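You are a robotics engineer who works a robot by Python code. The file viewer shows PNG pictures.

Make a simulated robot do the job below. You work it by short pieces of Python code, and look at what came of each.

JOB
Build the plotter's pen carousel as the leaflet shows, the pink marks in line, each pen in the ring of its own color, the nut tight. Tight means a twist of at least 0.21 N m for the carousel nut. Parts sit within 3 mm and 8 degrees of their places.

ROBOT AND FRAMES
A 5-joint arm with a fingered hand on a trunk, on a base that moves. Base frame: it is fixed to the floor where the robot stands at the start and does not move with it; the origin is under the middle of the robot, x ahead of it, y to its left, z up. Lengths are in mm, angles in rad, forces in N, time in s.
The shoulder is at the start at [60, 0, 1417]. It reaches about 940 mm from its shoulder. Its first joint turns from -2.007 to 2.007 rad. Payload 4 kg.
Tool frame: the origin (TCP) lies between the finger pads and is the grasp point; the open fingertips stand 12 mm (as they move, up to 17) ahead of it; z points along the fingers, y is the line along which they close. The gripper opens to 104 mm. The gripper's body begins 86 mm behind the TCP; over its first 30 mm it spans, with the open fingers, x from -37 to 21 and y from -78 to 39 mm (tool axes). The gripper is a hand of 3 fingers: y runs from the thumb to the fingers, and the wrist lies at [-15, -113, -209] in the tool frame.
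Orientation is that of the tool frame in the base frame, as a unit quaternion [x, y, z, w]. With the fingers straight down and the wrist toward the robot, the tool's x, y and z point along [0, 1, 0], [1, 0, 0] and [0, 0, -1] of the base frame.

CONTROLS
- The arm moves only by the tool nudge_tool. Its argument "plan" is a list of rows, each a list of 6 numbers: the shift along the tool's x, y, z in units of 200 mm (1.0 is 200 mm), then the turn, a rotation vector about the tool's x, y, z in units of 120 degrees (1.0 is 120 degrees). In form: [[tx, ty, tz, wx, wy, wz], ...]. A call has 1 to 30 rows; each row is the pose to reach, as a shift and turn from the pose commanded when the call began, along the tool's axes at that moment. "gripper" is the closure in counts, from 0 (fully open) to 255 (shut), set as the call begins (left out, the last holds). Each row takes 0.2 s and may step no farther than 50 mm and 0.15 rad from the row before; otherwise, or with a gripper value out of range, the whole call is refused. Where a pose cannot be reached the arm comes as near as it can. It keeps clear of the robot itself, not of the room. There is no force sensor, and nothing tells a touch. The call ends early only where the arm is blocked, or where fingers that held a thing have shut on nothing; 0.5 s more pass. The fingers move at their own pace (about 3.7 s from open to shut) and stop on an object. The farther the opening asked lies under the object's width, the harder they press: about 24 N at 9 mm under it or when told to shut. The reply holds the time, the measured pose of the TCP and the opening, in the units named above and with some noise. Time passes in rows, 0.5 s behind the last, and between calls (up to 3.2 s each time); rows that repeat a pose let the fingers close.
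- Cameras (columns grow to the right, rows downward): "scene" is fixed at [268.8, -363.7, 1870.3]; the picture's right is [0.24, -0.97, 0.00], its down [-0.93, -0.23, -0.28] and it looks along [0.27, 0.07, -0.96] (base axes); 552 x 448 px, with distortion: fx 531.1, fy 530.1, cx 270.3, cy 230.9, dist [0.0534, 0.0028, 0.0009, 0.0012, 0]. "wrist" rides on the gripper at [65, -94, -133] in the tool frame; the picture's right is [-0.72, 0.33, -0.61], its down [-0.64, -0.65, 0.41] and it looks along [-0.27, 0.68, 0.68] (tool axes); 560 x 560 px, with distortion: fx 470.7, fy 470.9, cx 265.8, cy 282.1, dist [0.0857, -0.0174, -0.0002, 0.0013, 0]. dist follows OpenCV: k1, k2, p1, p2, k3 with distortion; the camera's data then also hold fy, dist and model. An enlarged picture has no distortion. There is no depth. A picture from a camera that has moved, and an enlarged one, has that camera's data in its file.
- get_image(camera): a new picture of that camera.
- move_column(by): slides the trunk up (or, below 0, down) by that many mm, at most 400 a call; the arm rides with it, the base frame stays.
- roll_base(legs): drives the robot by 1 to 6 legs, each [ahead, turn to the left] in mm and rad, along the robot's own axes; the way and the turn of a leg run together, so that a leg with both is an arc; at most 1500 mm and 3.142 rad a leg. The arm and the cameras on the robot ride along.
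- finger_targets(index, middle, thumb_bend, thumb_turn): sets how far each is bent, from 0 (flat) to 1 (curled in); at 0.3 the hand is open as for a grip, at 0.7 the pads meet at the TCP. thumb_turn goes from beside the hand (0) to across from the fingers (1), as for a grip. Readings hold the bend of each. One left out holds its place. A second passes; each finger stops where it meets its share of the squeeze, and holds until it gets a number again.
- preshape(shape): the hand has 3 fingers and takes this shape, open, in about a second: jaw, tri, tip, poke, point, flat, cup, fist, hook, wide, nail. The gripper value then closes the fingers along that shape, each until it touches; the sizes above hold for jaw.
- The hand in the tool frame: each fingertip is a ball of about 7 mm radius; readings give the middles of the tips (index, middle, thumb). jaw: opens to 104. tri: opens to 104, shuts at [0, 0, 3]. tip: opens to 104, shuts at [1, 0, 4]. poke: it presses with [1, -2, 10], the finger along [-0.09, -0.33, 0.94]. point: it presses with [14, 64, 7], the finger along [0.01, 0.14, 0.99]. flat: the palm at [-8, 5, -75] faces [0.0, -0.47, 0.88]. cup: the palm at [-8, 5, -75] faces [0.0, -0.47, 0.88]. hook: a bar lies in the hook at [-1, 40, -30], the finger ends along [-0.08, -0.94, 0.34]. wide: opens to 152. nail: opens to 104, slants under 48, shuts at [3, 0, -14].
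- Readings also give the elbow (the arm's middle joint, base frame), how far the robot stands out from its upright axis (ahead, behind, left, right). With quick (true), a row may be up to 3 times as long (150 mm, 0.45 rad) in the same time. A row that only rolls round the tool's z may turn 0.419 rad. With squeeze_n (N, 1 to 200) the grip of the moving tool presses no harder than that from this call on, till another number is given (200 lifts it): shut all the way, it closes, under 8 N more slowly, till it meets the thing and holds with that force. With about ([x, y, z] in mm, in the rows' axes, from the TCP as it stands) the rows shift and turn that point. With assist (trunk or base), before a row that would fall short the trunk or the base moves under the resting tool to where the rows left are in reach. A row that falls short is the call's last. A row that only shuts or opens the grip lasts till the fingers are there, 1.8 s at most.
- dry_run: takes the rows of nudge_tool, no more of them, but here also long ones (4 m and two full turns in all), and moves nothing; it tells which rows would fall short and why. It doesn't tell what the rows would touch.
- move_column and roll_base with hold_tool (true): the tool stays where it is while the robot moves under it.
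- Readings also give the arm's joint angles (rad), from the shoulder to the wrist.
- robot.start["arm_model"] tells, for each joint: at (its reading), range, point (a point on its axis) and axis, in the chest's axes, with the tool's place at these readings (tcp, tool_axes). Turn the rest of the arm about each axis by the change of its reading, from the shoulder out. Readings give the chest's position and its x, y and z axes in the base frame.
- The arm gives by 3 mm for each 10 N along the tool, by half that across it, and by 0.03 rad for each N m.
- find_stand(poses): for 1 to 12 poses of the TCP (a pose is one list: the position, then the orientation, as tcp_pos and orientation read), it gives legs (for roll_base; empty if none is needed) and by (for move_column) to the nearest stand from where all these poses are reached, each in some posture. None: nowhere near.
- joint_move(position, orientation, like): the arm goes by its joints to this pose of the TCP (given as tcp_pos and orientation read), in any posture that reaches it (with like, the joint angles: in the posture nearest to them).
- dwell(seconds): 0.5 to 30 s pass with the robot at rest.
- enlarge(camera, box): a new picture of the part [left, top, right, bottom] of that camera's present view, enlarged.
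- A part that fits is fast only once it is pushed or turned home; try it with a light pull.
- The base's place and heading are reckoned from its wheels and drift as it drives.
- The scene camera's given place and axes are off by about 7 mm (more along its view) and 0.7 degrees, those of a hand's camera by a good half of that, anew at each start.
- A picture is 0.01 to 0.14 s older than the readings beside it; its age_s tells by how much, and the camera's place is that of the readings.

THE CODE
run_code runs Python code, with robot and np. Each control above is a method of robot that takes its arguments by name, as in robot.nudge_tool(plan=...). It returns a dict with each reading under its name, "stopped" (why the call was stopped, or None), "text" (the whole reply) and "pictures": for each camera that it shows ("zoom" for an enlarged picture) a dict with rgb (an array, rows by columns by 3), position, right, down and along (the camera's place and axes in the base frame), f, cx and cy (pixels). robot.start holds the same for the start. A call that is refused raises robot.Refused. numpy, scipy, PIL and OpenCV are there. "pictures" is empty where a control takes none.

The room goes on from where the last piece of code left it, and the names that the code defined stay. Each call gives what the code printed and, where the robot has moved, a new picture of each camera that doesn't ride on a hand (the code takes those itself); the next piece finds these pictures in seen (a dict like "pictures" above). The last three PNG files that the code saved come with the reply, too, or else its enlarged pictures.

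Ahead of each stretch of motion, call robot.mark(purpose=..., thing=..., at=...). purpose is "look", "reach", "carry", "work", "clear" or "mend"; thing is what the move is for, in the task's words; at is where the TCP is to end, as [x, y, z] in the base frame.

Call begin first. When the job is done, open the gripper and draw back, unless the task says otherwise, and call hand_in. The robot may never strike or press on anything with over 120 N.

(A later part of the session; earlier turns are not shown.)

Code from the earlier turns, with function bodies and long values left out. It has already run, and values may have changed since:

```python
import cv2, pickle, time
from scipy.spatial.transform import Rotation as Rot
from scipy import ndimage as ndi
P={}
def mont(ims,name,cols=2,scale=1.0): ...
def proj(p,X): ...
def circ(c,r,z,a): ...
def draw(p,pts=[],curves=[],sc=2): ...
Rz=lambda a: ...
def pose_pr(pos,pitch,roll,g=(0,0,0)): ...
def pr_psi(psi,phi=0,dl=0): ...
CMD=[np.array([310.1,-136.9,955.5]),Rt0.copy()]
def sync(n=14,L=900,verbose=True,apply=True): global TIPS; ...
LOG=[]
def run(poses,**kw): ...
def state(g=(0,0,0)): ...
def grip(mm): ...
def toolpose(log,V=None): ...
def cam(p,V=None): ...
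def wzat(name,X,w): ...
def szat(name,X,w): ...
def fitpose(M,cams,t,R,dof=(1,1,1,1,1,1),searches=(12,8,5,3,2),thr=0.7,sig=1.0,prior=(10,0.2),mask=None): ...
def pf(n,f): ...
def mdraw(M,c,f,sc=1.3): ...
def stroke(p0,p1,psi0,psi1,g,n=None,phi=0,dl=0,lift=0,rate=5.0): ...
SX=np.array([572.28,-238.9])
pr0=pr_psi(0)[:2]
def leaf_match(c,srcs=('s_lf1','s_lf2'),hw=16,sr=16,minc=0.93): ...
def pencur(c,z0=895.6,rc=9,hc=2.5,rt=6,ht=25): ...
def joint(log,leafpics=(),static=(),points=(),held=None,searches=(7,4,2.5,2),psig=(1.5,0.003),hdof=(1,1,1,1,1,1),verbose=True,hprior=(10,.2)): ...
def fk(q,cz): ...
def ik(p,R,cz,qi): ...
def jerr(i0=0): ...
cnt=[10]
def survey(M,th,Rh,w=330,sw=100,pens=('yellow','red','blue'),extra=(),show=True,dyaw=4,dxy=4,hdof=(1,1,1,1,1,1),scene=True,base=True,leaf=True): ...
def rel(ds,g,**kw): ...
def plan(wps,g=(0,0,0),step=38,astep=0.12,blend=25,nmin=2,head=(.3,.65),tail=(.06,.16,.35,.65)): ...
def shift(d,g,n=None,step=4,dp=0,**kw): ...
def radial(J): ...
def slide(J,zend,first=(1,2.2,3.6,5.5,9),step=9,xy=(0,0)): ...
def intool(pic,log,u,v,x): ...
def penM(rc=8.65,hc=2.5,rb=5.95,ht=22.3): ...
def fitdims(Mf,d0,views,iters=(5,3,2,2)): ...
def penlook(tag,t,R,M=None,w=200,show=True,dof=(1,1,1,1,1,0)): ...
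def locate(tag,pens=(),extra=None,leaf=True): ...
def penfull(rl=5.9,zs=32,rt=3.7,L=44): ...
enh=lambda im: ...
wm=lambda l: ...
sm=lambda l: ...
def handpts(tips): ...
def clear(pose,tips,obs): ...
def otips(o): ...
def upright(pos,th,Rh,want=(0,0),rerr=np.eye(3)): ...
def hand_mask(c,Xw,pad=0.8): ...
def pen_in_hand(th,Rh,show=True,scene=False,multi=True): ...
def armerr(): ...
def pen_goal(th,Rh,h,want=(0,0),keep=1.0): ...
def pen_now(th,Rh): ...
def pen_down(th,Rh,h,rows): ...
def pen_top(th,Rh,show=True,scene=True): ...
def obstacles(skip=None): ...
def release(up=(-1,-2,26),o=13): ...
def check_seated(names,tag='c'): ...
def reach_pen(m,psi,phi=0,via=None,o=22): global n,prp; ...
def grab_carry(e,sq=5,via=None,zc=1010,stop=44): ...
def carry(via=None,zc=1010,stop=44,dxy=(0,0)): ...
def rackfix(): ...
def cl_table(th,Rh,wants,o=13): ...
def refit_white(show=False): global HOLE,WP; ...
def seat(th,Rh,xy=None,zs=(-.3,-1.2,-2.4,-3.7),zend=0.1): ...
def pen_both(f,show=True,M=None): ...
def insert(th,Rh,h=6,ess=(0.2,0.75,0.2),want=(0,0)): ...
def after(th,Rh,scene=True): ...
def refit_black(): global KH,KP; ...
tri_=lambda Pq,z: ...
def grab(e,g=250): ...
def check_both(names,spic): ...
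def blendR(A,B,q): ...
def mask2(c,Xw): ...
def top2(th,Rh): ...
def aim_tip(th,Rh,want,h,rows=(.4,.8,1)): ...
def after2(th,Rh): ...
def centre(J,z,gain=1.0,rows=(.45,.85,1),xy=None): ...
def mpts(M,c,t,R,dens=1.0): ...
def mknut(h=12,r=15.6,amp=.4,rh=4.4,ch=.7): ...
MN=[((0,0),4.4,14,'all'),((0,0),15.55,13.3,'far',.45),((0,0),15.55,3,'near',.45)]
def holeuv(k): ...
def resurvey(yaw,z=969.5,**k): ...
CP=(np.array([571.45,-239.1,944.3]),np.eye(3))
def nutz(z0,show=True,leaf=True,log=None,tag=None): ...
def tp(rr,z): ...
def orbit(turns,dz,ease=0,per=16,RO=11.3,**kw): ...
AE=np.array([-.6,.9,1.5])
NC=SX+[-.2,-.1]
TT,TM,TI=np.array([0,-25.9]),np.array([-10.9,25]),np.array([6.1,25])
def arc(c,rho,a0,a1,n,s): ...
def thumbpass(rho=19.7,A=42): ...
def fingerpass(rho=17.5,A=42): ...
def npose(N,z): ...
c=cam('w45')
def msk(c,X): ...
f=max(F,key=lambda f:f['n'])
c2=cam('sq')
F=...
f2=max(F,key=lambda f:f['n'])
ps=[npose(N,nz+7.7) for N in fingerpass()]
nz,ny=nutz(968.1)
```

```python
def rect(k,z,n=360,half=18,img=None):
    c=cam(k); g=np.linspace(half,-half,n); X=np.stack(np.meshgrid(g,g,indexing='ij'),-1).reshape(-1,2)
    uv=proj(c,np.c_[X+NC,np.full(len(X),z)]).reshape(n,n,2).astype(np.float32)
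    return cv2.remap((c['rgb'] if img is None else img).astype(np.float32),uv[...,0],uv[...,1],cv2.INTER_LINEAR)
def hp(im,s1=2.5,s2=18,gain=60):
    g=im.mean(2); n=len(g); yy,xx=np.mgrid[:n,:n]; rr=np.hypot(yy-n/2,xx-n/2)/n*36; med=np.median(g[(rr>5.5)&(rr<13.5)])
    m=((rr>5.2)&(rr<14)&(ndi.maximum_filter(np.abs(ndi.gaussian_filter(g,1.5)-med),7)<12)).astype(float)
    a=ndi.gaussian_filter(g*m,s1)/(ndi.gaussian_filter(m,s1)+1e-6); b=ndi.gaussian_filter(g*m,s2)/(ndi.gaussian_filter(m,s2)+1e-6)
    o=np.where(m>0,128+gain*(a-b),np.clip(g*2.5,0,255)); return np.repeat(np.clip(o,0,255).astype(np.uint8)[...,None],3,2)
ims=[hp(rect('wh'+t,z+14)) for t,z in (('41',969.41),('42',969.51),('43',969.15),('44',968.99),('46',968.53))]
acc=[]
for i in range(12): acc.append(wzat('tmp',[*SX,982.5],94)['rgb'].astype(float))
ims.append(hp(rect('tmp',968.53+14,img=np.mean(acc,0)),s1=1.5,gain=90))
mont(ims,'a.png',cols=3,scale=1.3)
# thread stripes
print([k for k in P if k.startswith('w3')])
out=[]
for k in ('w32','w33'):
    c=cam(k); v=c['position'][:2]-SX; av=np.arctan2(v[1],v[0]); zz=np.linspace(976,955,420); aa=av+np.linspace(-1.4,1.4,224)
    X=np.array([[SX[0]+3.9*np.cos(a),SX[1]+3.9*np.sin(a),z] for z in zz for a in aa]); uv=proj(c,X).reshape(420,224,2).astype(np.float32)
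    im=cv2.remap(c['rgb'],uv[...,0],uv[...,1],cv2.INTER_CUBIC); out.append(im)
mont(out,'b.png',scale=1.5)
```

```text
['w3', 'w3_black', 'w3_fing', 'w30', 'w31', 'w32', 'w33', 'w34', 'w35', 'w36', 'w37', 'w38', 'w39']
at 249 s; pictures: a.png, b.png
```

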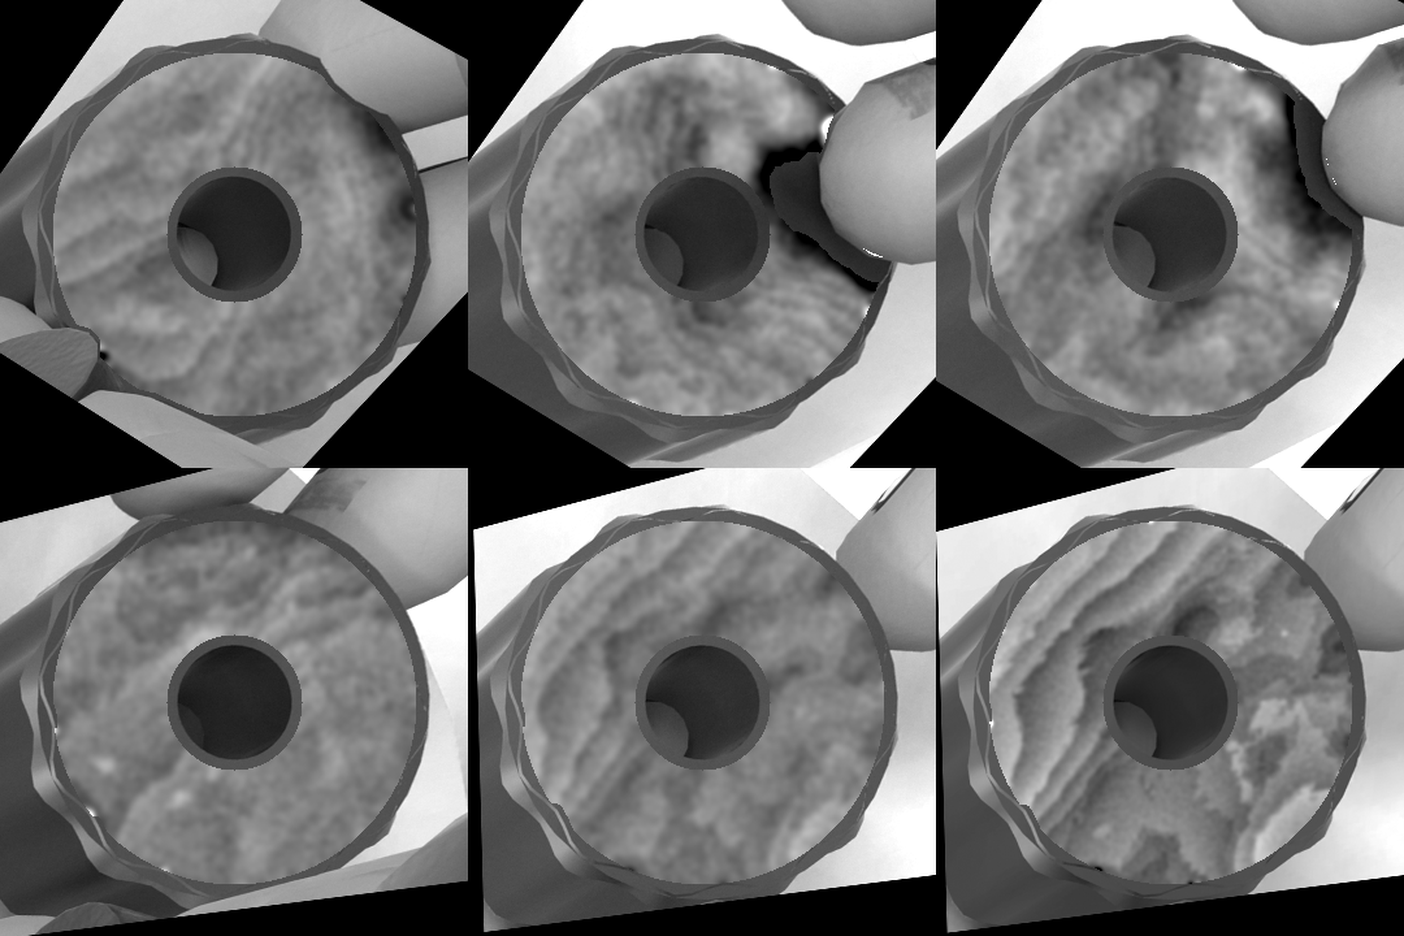

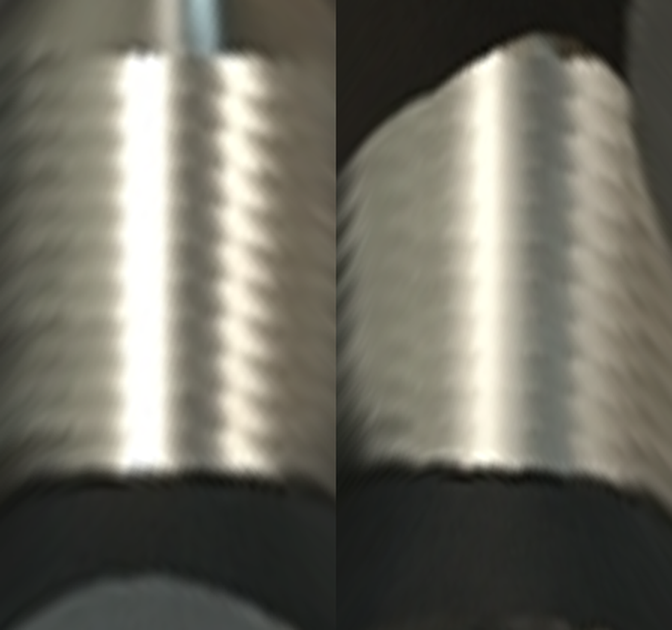

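```python
def thumbpass(rho=20.6,dy=1.2,A=55): 
    c=TT-[0,dy]; return arc(c,rho+4.5,A+2,0,1,1)+arc(c,rho,A,-A,7,1)+arc(c,rho+5,-A-4,0,1,1)+[np.array([-23.,1])]
def fingerpass(rho=18.7,dy=4.5,A=42):
    m,i=TM+[0,dy],TI+[0,dy]; return [np.array([-24.5,11])]+arc(m,rho,-A,8,4,-1)+[np.array([-2.4,25+dy-rho+1.6])]+arc(i,rho,-8,A,4,-1)+[np.array([22.,11]),np.array([20.,0])]
def loop(z,fp={},tp={}):
    ps=[npose(N,z+7.6) for N in thumbpass(**tp)]+[npose(N,z+7.6) for N in fingerpass(**fp)]; return run(ps)
z0=nz; r=loop(nz); nz,ny=nutz(nz-.8); print('drop',z0-nz)
```

```text
t 253.8 stopped None tcp [ 561.6 -257.2  977.6] err [-1.499  0.256 -0.53 ] rot [-0.041 -0.157 -0.038] open 34.8 bend [0.6, 0.56, 0.56, 1.0] tips [[5.8, 19.9, 2.9], [-11.4, 25.4, 3.9], [-0.4, -26.6, 2.6]] chest [-0.6, 0.4, 1243.9]
47 nut z 967.87 yaw(mod30) 28.2 side [-0.21 -0.15] fit 94 141 | arm err [-1.02  1.84  0.81] tips r [23.4 39.5 34. ] z [8.1 7.1 8.5]
drop 0.6574247892589256
at 254 s; pictures: scene, a.png
```

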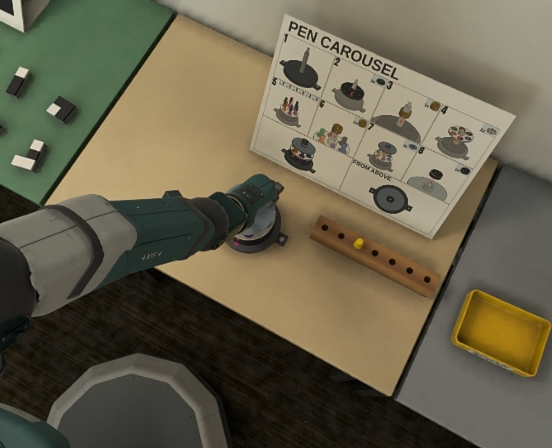

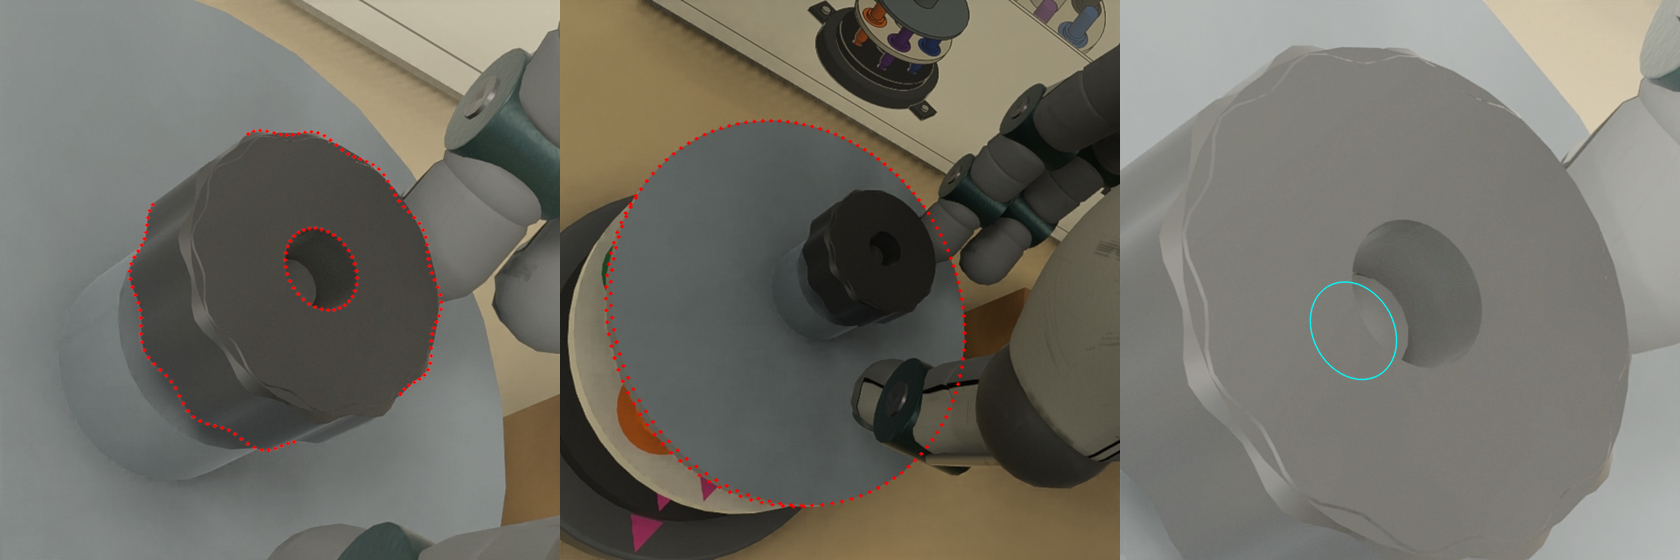

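```python
def thumbcycle(rho=20.6,dy=1.2,A=60,n=8):
    c=TT-[0,dy]; return arc(c,rho+4.5,A+1,0,1,1)+arc(c,rho,A,-A,n,1)+arc(c,rho+6,-A+2,0,1,1)+[np.array([-16.,-2]),np.array([0.,1]),np.array([17.,-2])]
z0=nz; r=run([npose(N,nz+7.6) for N in thumbcycle()],gripper=grip(44)); nz,ny=nutz(nz-.5); print('drop',z0-nz); sync(apply=False)
```

```text
t 257.0 stopped None tcp [ 564.7 -254.6  975.8] err [-1.676  1.214 -1.673] rot [-0.04  -0.157  0.07 ] open 44.8 bend [0.53, 0.53, 0.52, 1.0] tips [[6.1, 29.4, 4.7], [-10.9, 28.2, 3.8], [-0.1, -29.6, 3.3]] chest [-0.6, 0.5, 1243.9]
48 nut z 967.91 yaw(mod30) 28.1 side [-0.23 -0.15] fit 91 140 | arm err [-0.95  2.07 -0.03] tips r [32.1 39.9 33. ] z [4.8 5.7 6.3]
drop -0.0402994846006095
sync d [-0.018  0.098 -0.081] [-0.017  0.026 -0.022] rms 0.3 tips [[6.0, 29.0, 4.0], [-11.1, 29.0, 4.0], [-0.0, -30.0, 2.8]]
at 257 s; pictures: scene, a.png
```

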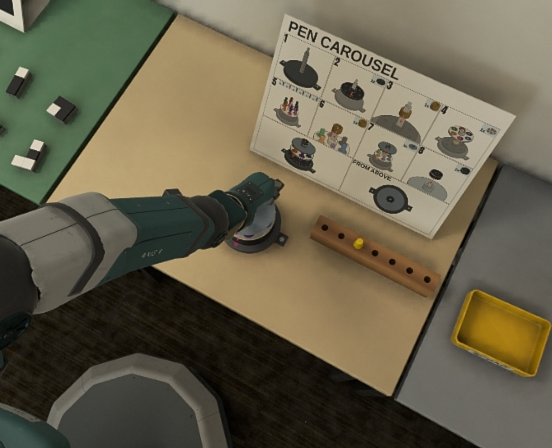

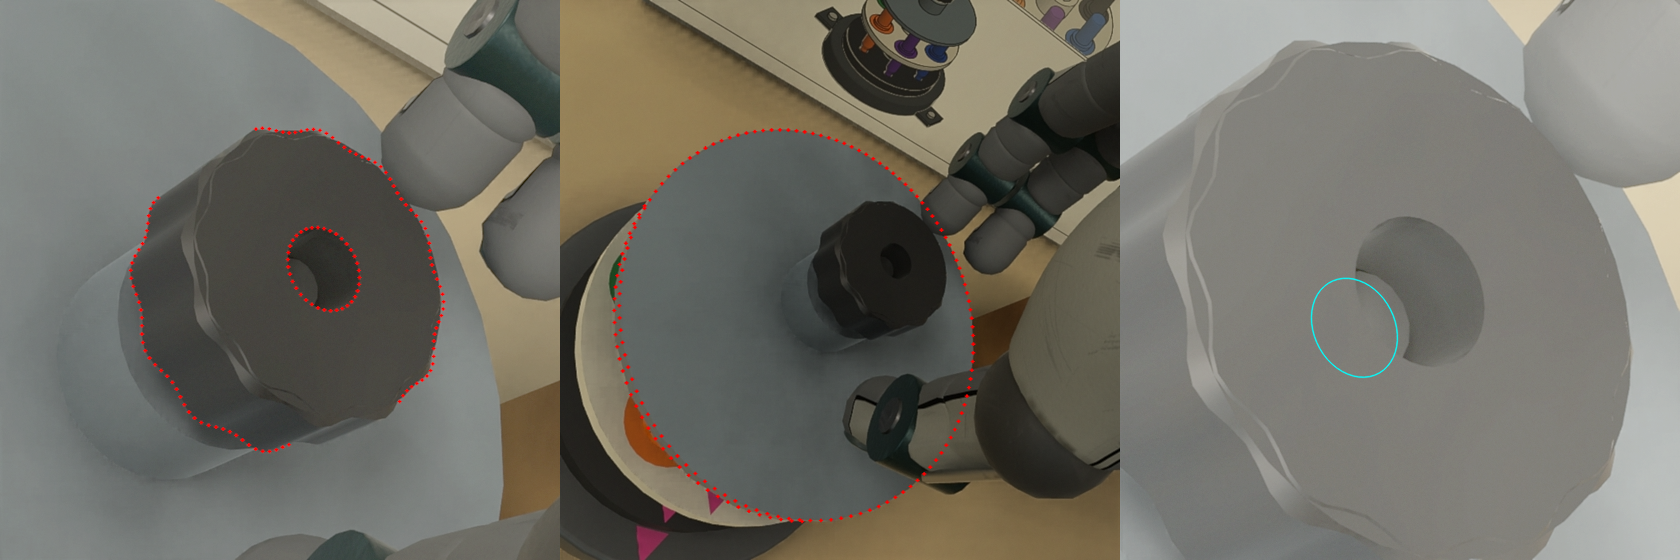

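```python
TT,TM,TI=np.array([0,-30.]),np.array([-11,29.]),np.array([6,29.]); AE=np.array([-.6,1.1,1.0])
def thumbcycle(rho=20.6,dy=1.2,A=60,n=8):
    c=TT-[0,dy]; return arc(c,rho+4.5,A+1,0,1,1)+arc(c,rho,A,-A,n,1)+arc(c,rho+6,-A+2,0,1,1)+[TT+[-16.,24],TT+[0.,29],TT+[17.,24]]
z0=nz; r=run([npose(N,nz+7.8) for N in thumbcycle()]); nz,ny=nutz(nz-.5); print('drop',z0-nz); sync(apply=False)
```

```text
t 260.1 stopped None tcp [ 570.8 -257.7  976.4] err [ 0.908  0.211 -1.813] rot [-0.     0.    -0.069] open 43.8 bend [0.53, 0.53, 0.54, 1.0] tips [[6.1, 29.4, 4.7], [-10.9, 28.2, 3.8], [0.2, -28.8, 2.7]] chest [-0.7, 0.5, 1243.9]
49 nut z 967.77 yaw(mod30) 15.6 side [-0.21 -0.13] fit 92 139 | arm err [-0.33  1.55  0.11] tips r [36.8 43.8 28.2] z [5.7 6.6 8. ]
drop 0.14703052212428247
sync d [-0.019  0.197 -0.034] [-0.012  0.022 -0.016] rms 0.26 tips [[6.0, 28.9, 4.0], [-10.9, 29.1, 3.9], [-0.1, -29.1, 3.0]]
at 260 s; pictures: scene, a.png
```

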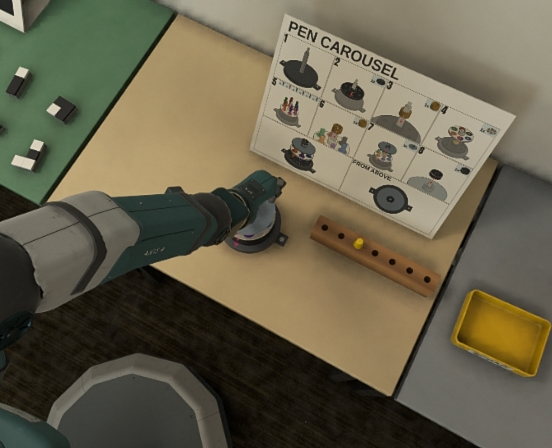

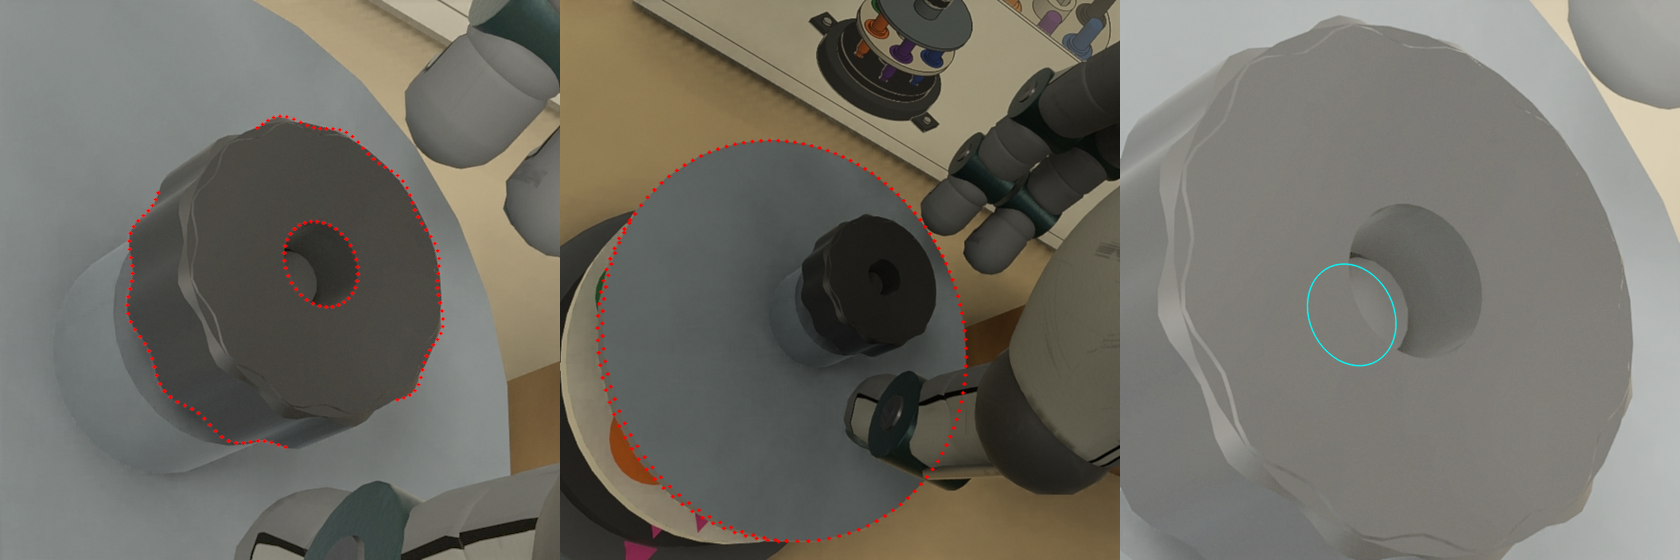

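```python
def thumbpass(rho=19.2,dy=3.5,A=50): 
    c=TT-[0,dy]; return [TT+[20,14.5]]+arc(c,rho,A,-A,7,1)+[TT+[-21,13],np.array([-24.,0])]
def fingerpass(rho=18.7,dy=4.5,A=42):
    m,i=TM+[0,dy],TI+[0,dy]; return [TM+[-14.5,-14]]+arc(m,rho,-A,8,4,-1)+[np.array([-2.4,TI[1]+dy-rho+1.6])]+arc(i,rho,-8,A,4,-1)+[TI+[17.,-14],np.array([22.,0])]
def loop(z,fp={},tp={}):
    return run([npose(N,z+8) for N in thumbpass(**tp)]+[npose(N,z+8.3) for N in fingerpass(**fp)])
z0=nz; r=loop(nz); nz,ny=nutz(nz-.8); print('drop',z0-nz)
```

```text
t 264.9 stopped None tcp [ 561.4 -257.5  978.2] err [-0.666  1.871 -0.366] rot [-0.041 -0.157  0.182] open 43.5 bend [0.55, 0.54, 0.52, 1.0] tips [[6.7, 26.9, 3.7], [-10.9, 28.2, 3.8], [0.1, -30.0, 3.1]] chest [-0.6, 0.5, 1243.9]
50 nut z 966.96 yaw(mod30) 4.2 side [-0.21 -0.15] fit 86 139 | arm err [-0.44  1.98  1.32] tips r [30.2 42.5 37.1] z [9.2 9.1 9.8]
drop 0.8093015045067204
at 265 s; pictures: scene, a.png
```

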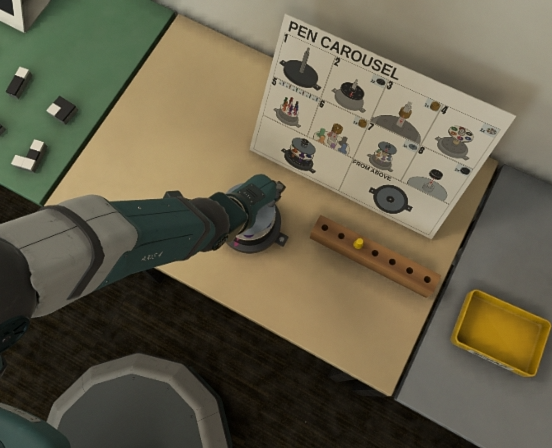

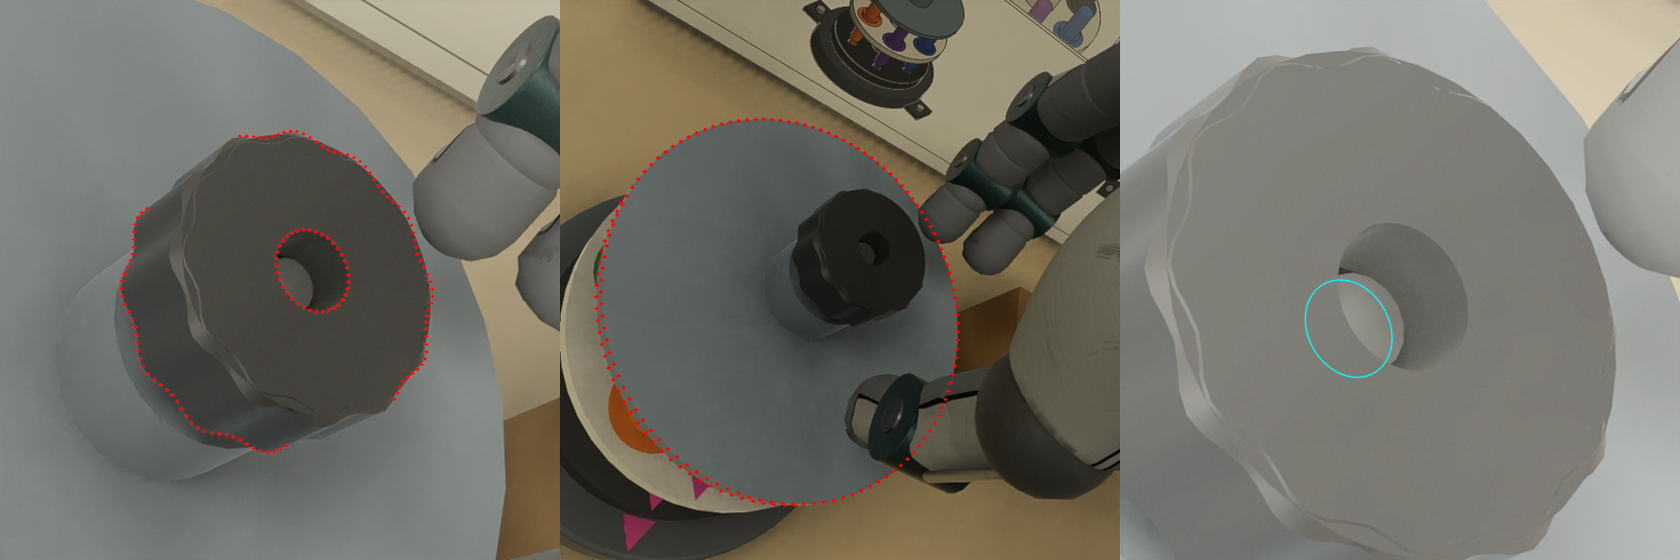

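```python
for i in range(4):
    z0=nz; r=loop(nz-.3); nz,ny=nutz(nz-.8); print('drop',z0-nz)
    if r['stopped'] or z0-nz<.55 or nz<964.2: break
```

```text
t 269.8 stopped None tcp [ 560.8 -257.4  978. ] err [-1.266  1.971  0.543] rot [-0.059  0.099  0.281] open 41.2 bend [0.56, 0.53, 0.54, 1.0] tips [[5.9, 25.5, 4.3], [-10.9, 28.2, 3.8], [0.1, -30.0, 3.1]] chest [-0.7, 0.4, 1243.9]
51 nut z 966.17 yaw(mod30) 20.1 side [-0.18 -0.13] fit 91 139 | arm err [-0.95  2.9   1.12] tips r [28.3 41.5 37.6] z [8.  8.5 9.4]
drop 0.7900280923424816
t 274.7 stopped None tcp [ 563.4 -259.8  976.9] err [ 1.334 -0.429  0.233] rot [-0.157  0.041  0.025] open 42.9 bend [0.55, 0.53, 0.52, 1.0] tips [[5.9, 26.9, 4.1], [-10.9, 28.2, 3.8], [0.2, -29.6, 2.6]] chest [-0.8, 0.4, 1243.9]
52 nut z 965.36 yaw(mod30) 8.9 side [-0.2  -0.15] fit 85 138 | arm err [-0.56  0.82  0.35] tips r [31.6 43.6 37. ] z [7.4 7.7 9.2]
drop 0.8018760881188882
t 279.6 stopped None tcp [ 563.5 -258.2  976.6] err [1.434 1.171 0.735] rot [-0.157  0.041  0.281] open 43.2 bend [0.55, 0.53, 0.52, 1.0] tips [[6.3, 26.8, 3.6], [-11.2, 29.6, 4.4], [0.3, -30.6, 3.1]] chest [-0.8, 0.4, 1243.9]
53 nut z 964.74 yaw(mod30) 0.3 side [-0.23 -0.16] fit 80 140 | arm err [0.6  1.55 0.74] tips r [31.2 44.3 36.6] z [8.2 7.4 8.9]
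drop 0.6240847174140072
t 284.5 stopped None tcp [ 562.3 -259.1  975.6] err [0.234 0.271 0.359] rot [ 0.157 -0.04  -0.073] open 41.6 bend [0.55, 0.53, 0.54, 1.0] tips [[6.3, 26.8, 3.6], [-11.4, 29.1, 4.4], [0.3, -30.6, 3.1]] chest [-0.8, 0.4, 1243.9]
54 nut z 964.72 yaw(mod30) 11.4 side [-0.21 -0.15] fit 80 139 | arm err [-0.34  1.65  1.56] tips r [30.7 43.9 37.4] z [8.4 7.5 9.1]
drop 0.023691837398587268
at 284 s; pictures: scene, a.png
```

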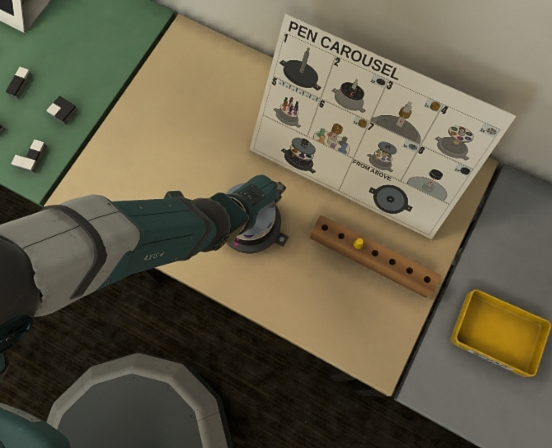

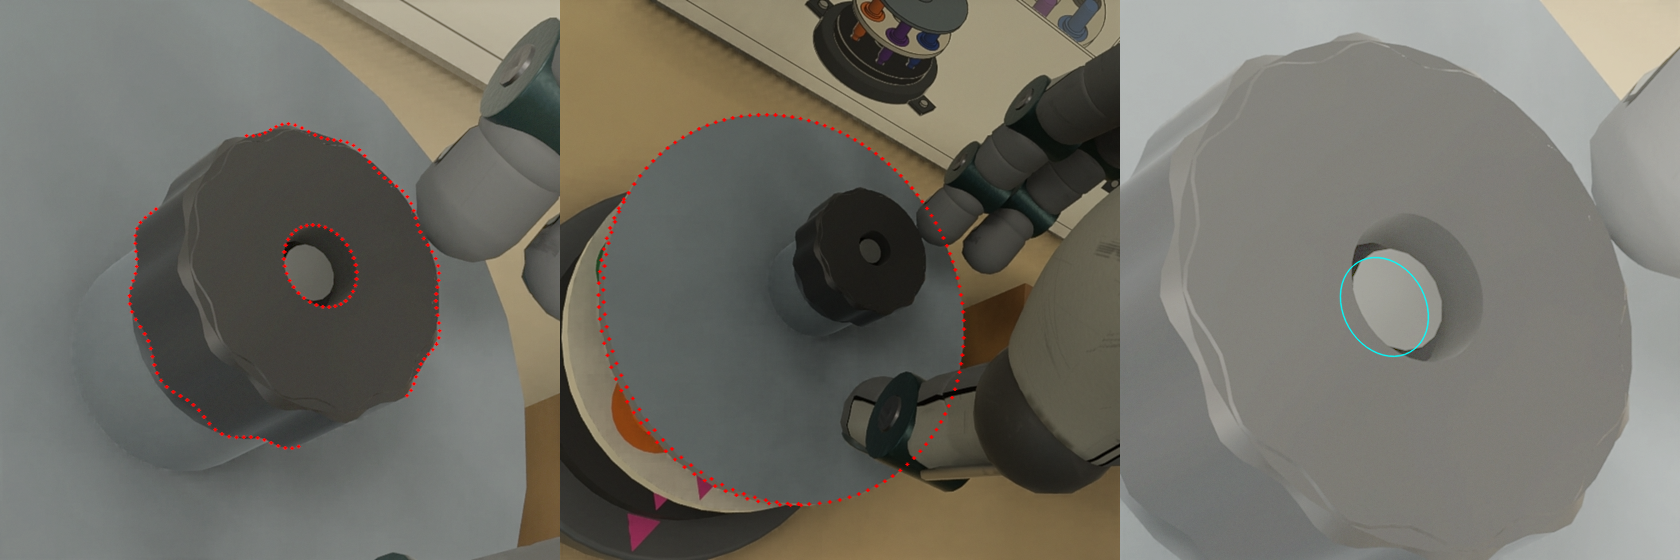

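```python
GN=np.array([-2.0,0.8,3.3]); st=state(GN); AE=np.array([-.6,1.0,1.2]); PN=np.r_[NC,nz+8.6]-AE
ps=stroke(st[:3],PN,0,26,GN)
for p,R in ps:
    t_=otips(43)@R.T+p+AE-np.r_[NC,nz]; print(np.hypot(t_[:,0],t_[:,1]).round(1),t_[:,2].round(1))
robot.mark(purpose='reach',thing='carousel nut, to tighten it',at=[float(v) for v in ps[-1][0]])
r=run(ps,gripper=grip(39))
try: nz_,ny=nutz(nz,leaf=False)
except Exception as e: print(e)
def nuts(z=964.7,show=True):
    cnt[0]+=1; k='s'+str(cnt[0]); szat(k,[*SX,975],45); c2=cam(k)
    F=[fitpose(MN,[c2],[571.94,-238.91,z],Rz(np.radians(y)),dof=(1,1,0,0,0,1),searches=(5,3,2),thr=.4) for y in range(0,30,5)]
    f2=max(F,key=lambda f:f['n']); pf('scene',f2)
    if show: mont([enh(mdraw(MN,c2,f2,1.3))],'b.png',cols=1)
    return f2['yaw']%30
nuts()
```

```text
[31.5 42.2 36.6] [7.6 7.9 8.7]
[29.1 39.3 36.2] [7.3 8.3 8.6]
[26.6 35.5 35.4] [6.9 8.8 8.5]
[25.2 32.4 34.5] [6.4 9.4 8.5]
[25.2 30.1 33.3] [ 6.  10.   8.4]
[26.3 28.9 32. ] [ 5.5 10.6  8.3]
[27.7 28.8 30.9] [ 5.2 11.   8.2]
[28.6 29.  30.4] [ 5.  11.3  8.1]
t 286.6 stopped None tcp [ 570.3 -236.4  974.7] err [-1.481  0.555  0.249] rot [-0.121 -0.002 -0.116] open 39.9 bend [0.55, 0.55, 0.54, 1.0] tips [[6.3, 26.8, 3.6], [-11.0, 27.0, 3.7], [-0.2, -27.4, 3.5]] chest [-0.6, 0.4, 1243.9]
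55 nut z 964.40 yaw(mod30) 11.4 side [-0.22 -0.2 ] fit 97 136 | arm err [-1.82  1.17  1.49] tips r [25.8 26.2 29.7] z [ 5.9 12.1  8.4]
scene [ 571.899 -239.037  964.7  ] yaw 11.56 tilt [0. 0.] 110 139 0.46
at 287 s; pictures: scene, a.png, b.png
```

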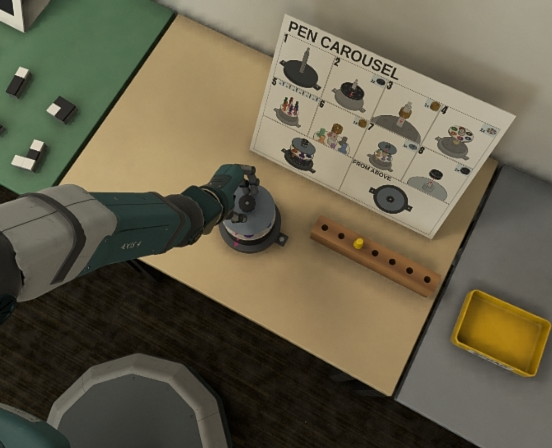

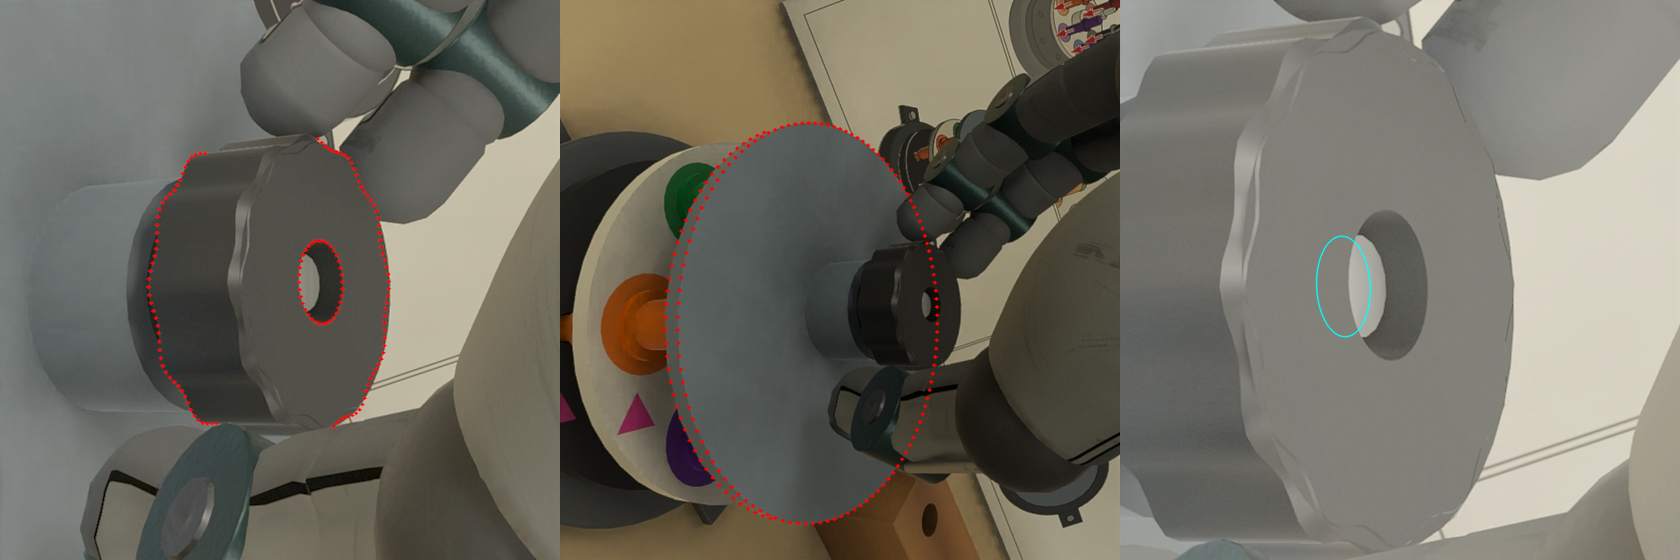

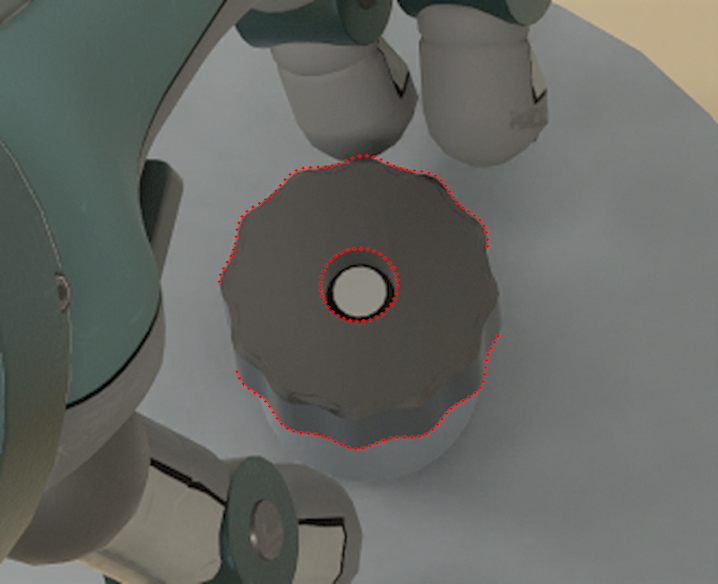

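```python
c=cam('w55'); v=c['position'][:2]-SX; v/=np.linalg.norm(v)
acc=[wzat('gap',[*(SX+9*v),964],94)['rgb'].astype(float) for i in range(8)]; c=cam('gap'); c['rgb']=np.clip(np.mean(acc,0)*3.2,0,255).astype(np.uint8)
aa=np.linspace(0,6.29,80)
MH=[((0,0),12.95,18,'near'),((0,0),12.95,4,'near'),((0,0),12.95,(6,17),'side')]
f=fitpose(MH,[cam('w55')],*CP,dof=(1,1,1,0,0,0),searches=(7,4,2.5),thr=.3); pf('hub',f)
print('view elev',np.degrees(np.arctan2(c['position'][2]-964,np.linalg.norm(c['position'][:2]-SX))))
mont([cv2.resize(c['rgb'],None,fx=1.4,fy=1.4),draw(c,curves=[circ(CP[0][:2],12.95,962.3,aa),circ(CP[0][:2],8.65,962.3,aa)],sc=1.4)],'a.png')
```

```text
hub [ 570.922 -238.619  944.922] yaw 0.0 tilt [0. 0.] 60 72 0.33
view elev 35.878727071682725
at 287 s; pictures: a.png
```

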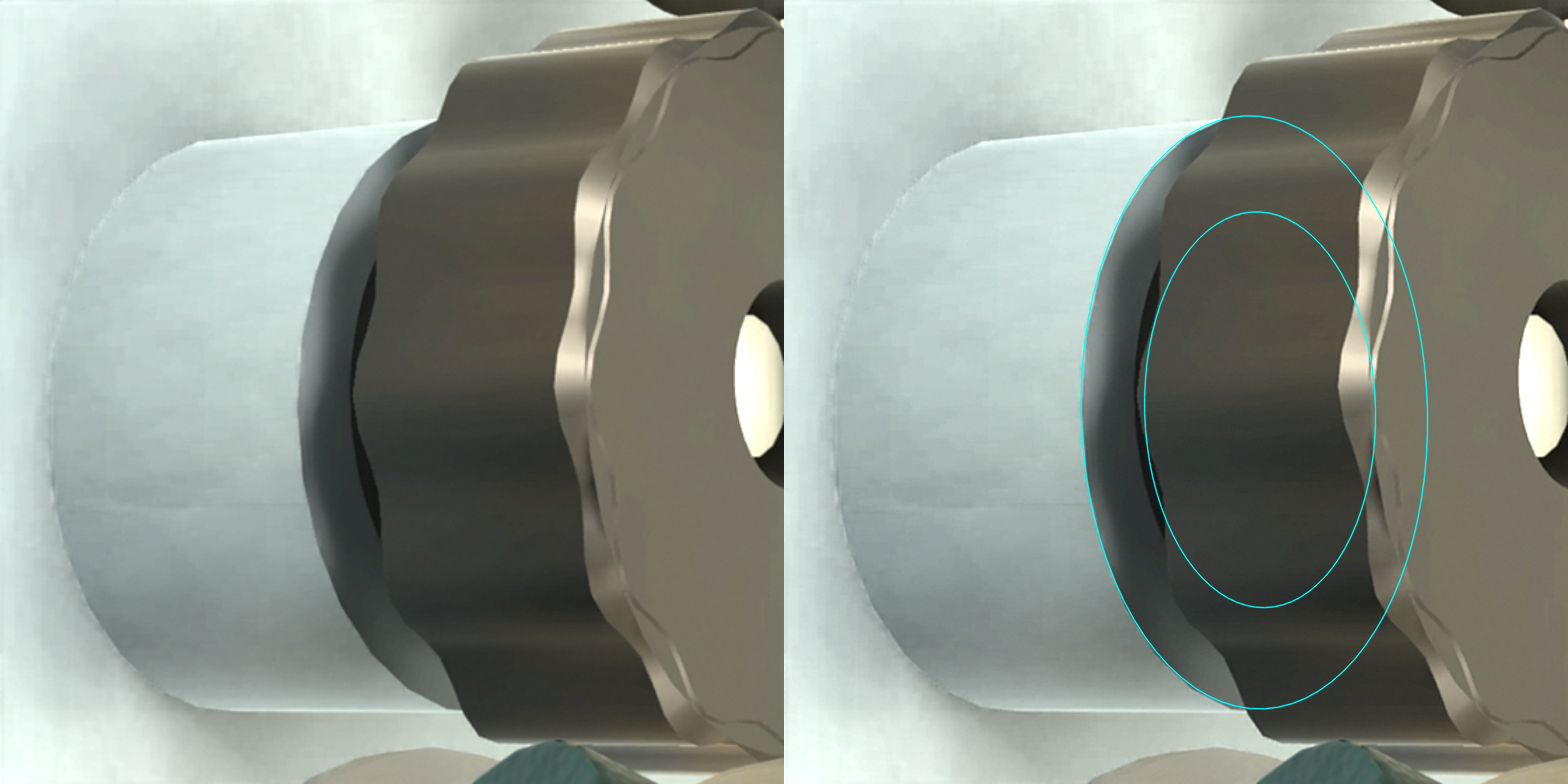

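```python
PN2=PN+[.5,0,-.9]
def ppose(psi,p=None): return pose_pr(PN2 if p is None else p,*pr_psi(psi)[:2],GN)[:2]
robot.mark(purpose='work',thing='tighten the carousel nut',at=[float(v) for v in ppose(-20)[0]])
r=run([ppose(26)]*4,gripper=255,squeeze_n=200)
def handyaw():
    pp,Rr=toolpose(len(LOG)-1); e=np.degrees(Rot.from_matrix(Rr@CMD[1].T).as_rotvec()); print('hand rot err',e.round(2),'line yaw',round(np.degrees(np.arctan2(Rr[1,1],Rr[0,1])),2))
nutz(nz,leaf=False,show=False); nuts(show=False); sync(apply=False); handyaw()
r=run(stroke(PN2,PN2,26,10,GN,rate=4))
nutz(nz,leaf=False); nuts(); sync(apply=False); handyaw()
```

```text
t 287.9 stopped None tcp [ 572.  -236.4  975.7] err [-0.28   0.555  2.149] rot [ 0.119 -0.047  0.038] open 24.1 bend [0.62, 0.62, 0.6, 1.0] tips [[5.3, 18.2, 2.6], [-11.3, 18.8, 3.6], [0.0, -18.8, 1.8]] chest [-0.6, 0.5, 1243.9]
57 nut z 964.37 yaw(mod30) 11.7 side [-0.22 -0.2 ] fit 82 136 | arm err [-1.4   1.9   1.97] tips r [18.7 19.2 20.3] z [ 6.8 11.9  9.5]
scene [ 571.808 -239.044  964.7  ] yaw 12.58 tilt [0. 0.] 105 137 0.53
sync d [-0.052  0.156  0.091] [-0.027  0.019 -0.013] rms 0.28 tips [[6.0, 18.0, 3.2], [-10.9, 18.1, 3.0], [0.0, -19.0, 2.0]]
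hand rot err [ 0.06 -0.01  0.02] line yaw 1.89
t 289.5 stopped None tcp [ 573.2 -235.6  974.8] err [0.142 1.853 0.578] rot [-0.241 -0.18   0.172] open 21.3 bend [0.63, 0.62, 0.62, 1.0] tips [[7.3, 17.2, 4.3], [-10.6, 18.7, 3.3], [-0.9, -19.6, 3.0]] chest [-0.4, 0.8, 1243.9]
59 nut z 964.56 yaw(mod30) 1.6 side [-0.24 -0.15] fit 85 134 | arm err [-0.73  2.12  2.37] tips r [19.2 19.3 20.6] z [ 6.8 10.3  9.1]
scene [ 571.795 -238.972  964.7  ] yaw 30.73 tilt [0. 0.] 97 126 0.48
sync d [ 0.023  0.12  -0.113] [-0.019  0.024 -0.017] rms 0.27 tips [[7.1, 17.0, 3.9], [-11.1, 19.0, 3.9], [-1.0, -19.0, 3.1]]
hand rot err [-0.2  -0.11  0.09] line yaw -15.46
at 289 s; pictures: scene, a.png, b.png
```

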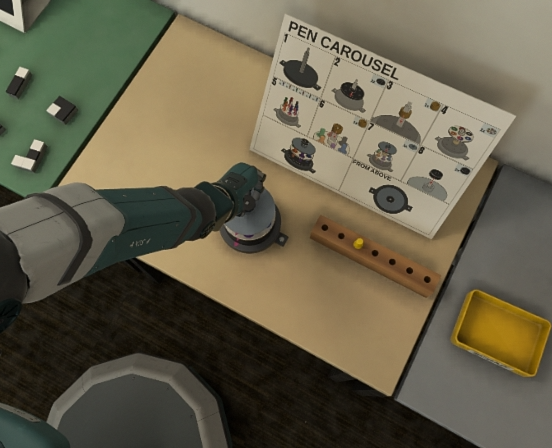

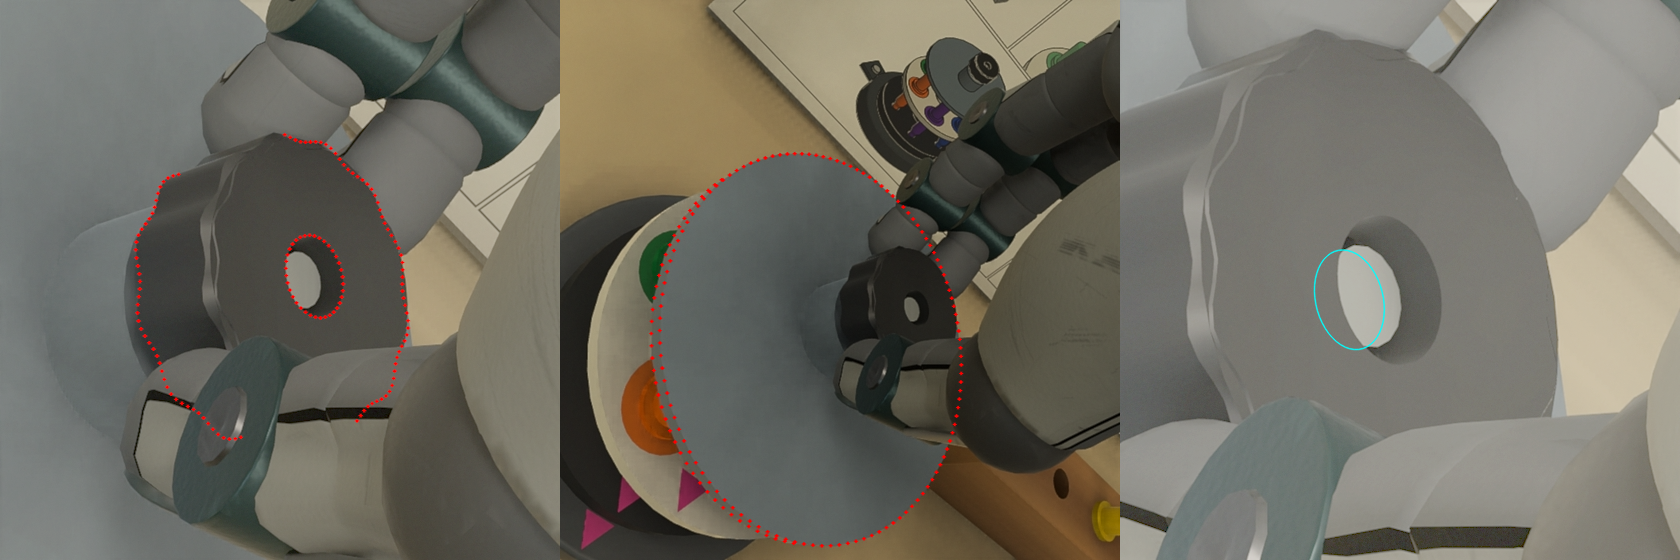

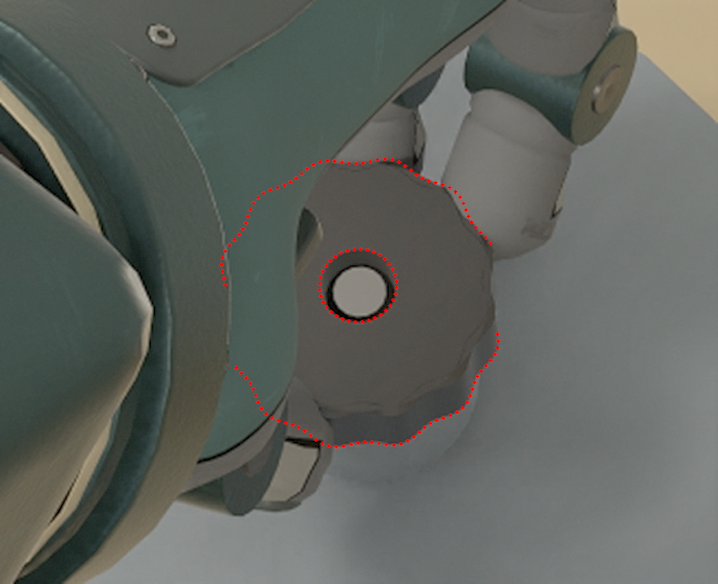

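```python
r=run(stroke(PN2,PN2,10,-6,GN,rate=4))
nutz(nz); nuts(); sync(apply=False); handyaw()
```

```text
t 290.9 stopped None tcp [ 574.1 -237.1  975.3] err [0.652 1.011 0.635] rot [-0.409  0.005  0.488] open 21.2 bend [0.63, 0.62, 0.62, 1.0] tips [[6.4, 16.7, 3.7], [-11.0, 18.0, 3.2], [0.7, -19.5, 1.7]] chest [-1.1, 1.6, 1243.8]
61 nut z 964.72 yaw(mod30) 15.6 side [-0.26 -0.12] fit 71 134 | arm err [-0.12  1.59  1.72] tips r [18.7 19.4 20.2] z [ 8.4  7.6 10. ]
scene [ 572.061 -238.714  964.7  ] yaw 0.72 tilt [0. 0.] 65 99 0.55
sync d [0.028 0.091 0.082] [-0.02   0.018 -0.024] rms 0.26 tips [[7.0, 15.9, 3.9], [-11.0, 17.9, 3.0], [0.1, -19.0, 2.1]]
hand rot err [-0.19  0.22  0.63] line yaw -32.23
at 291 s; pictures: scene, a.png, b.png
```

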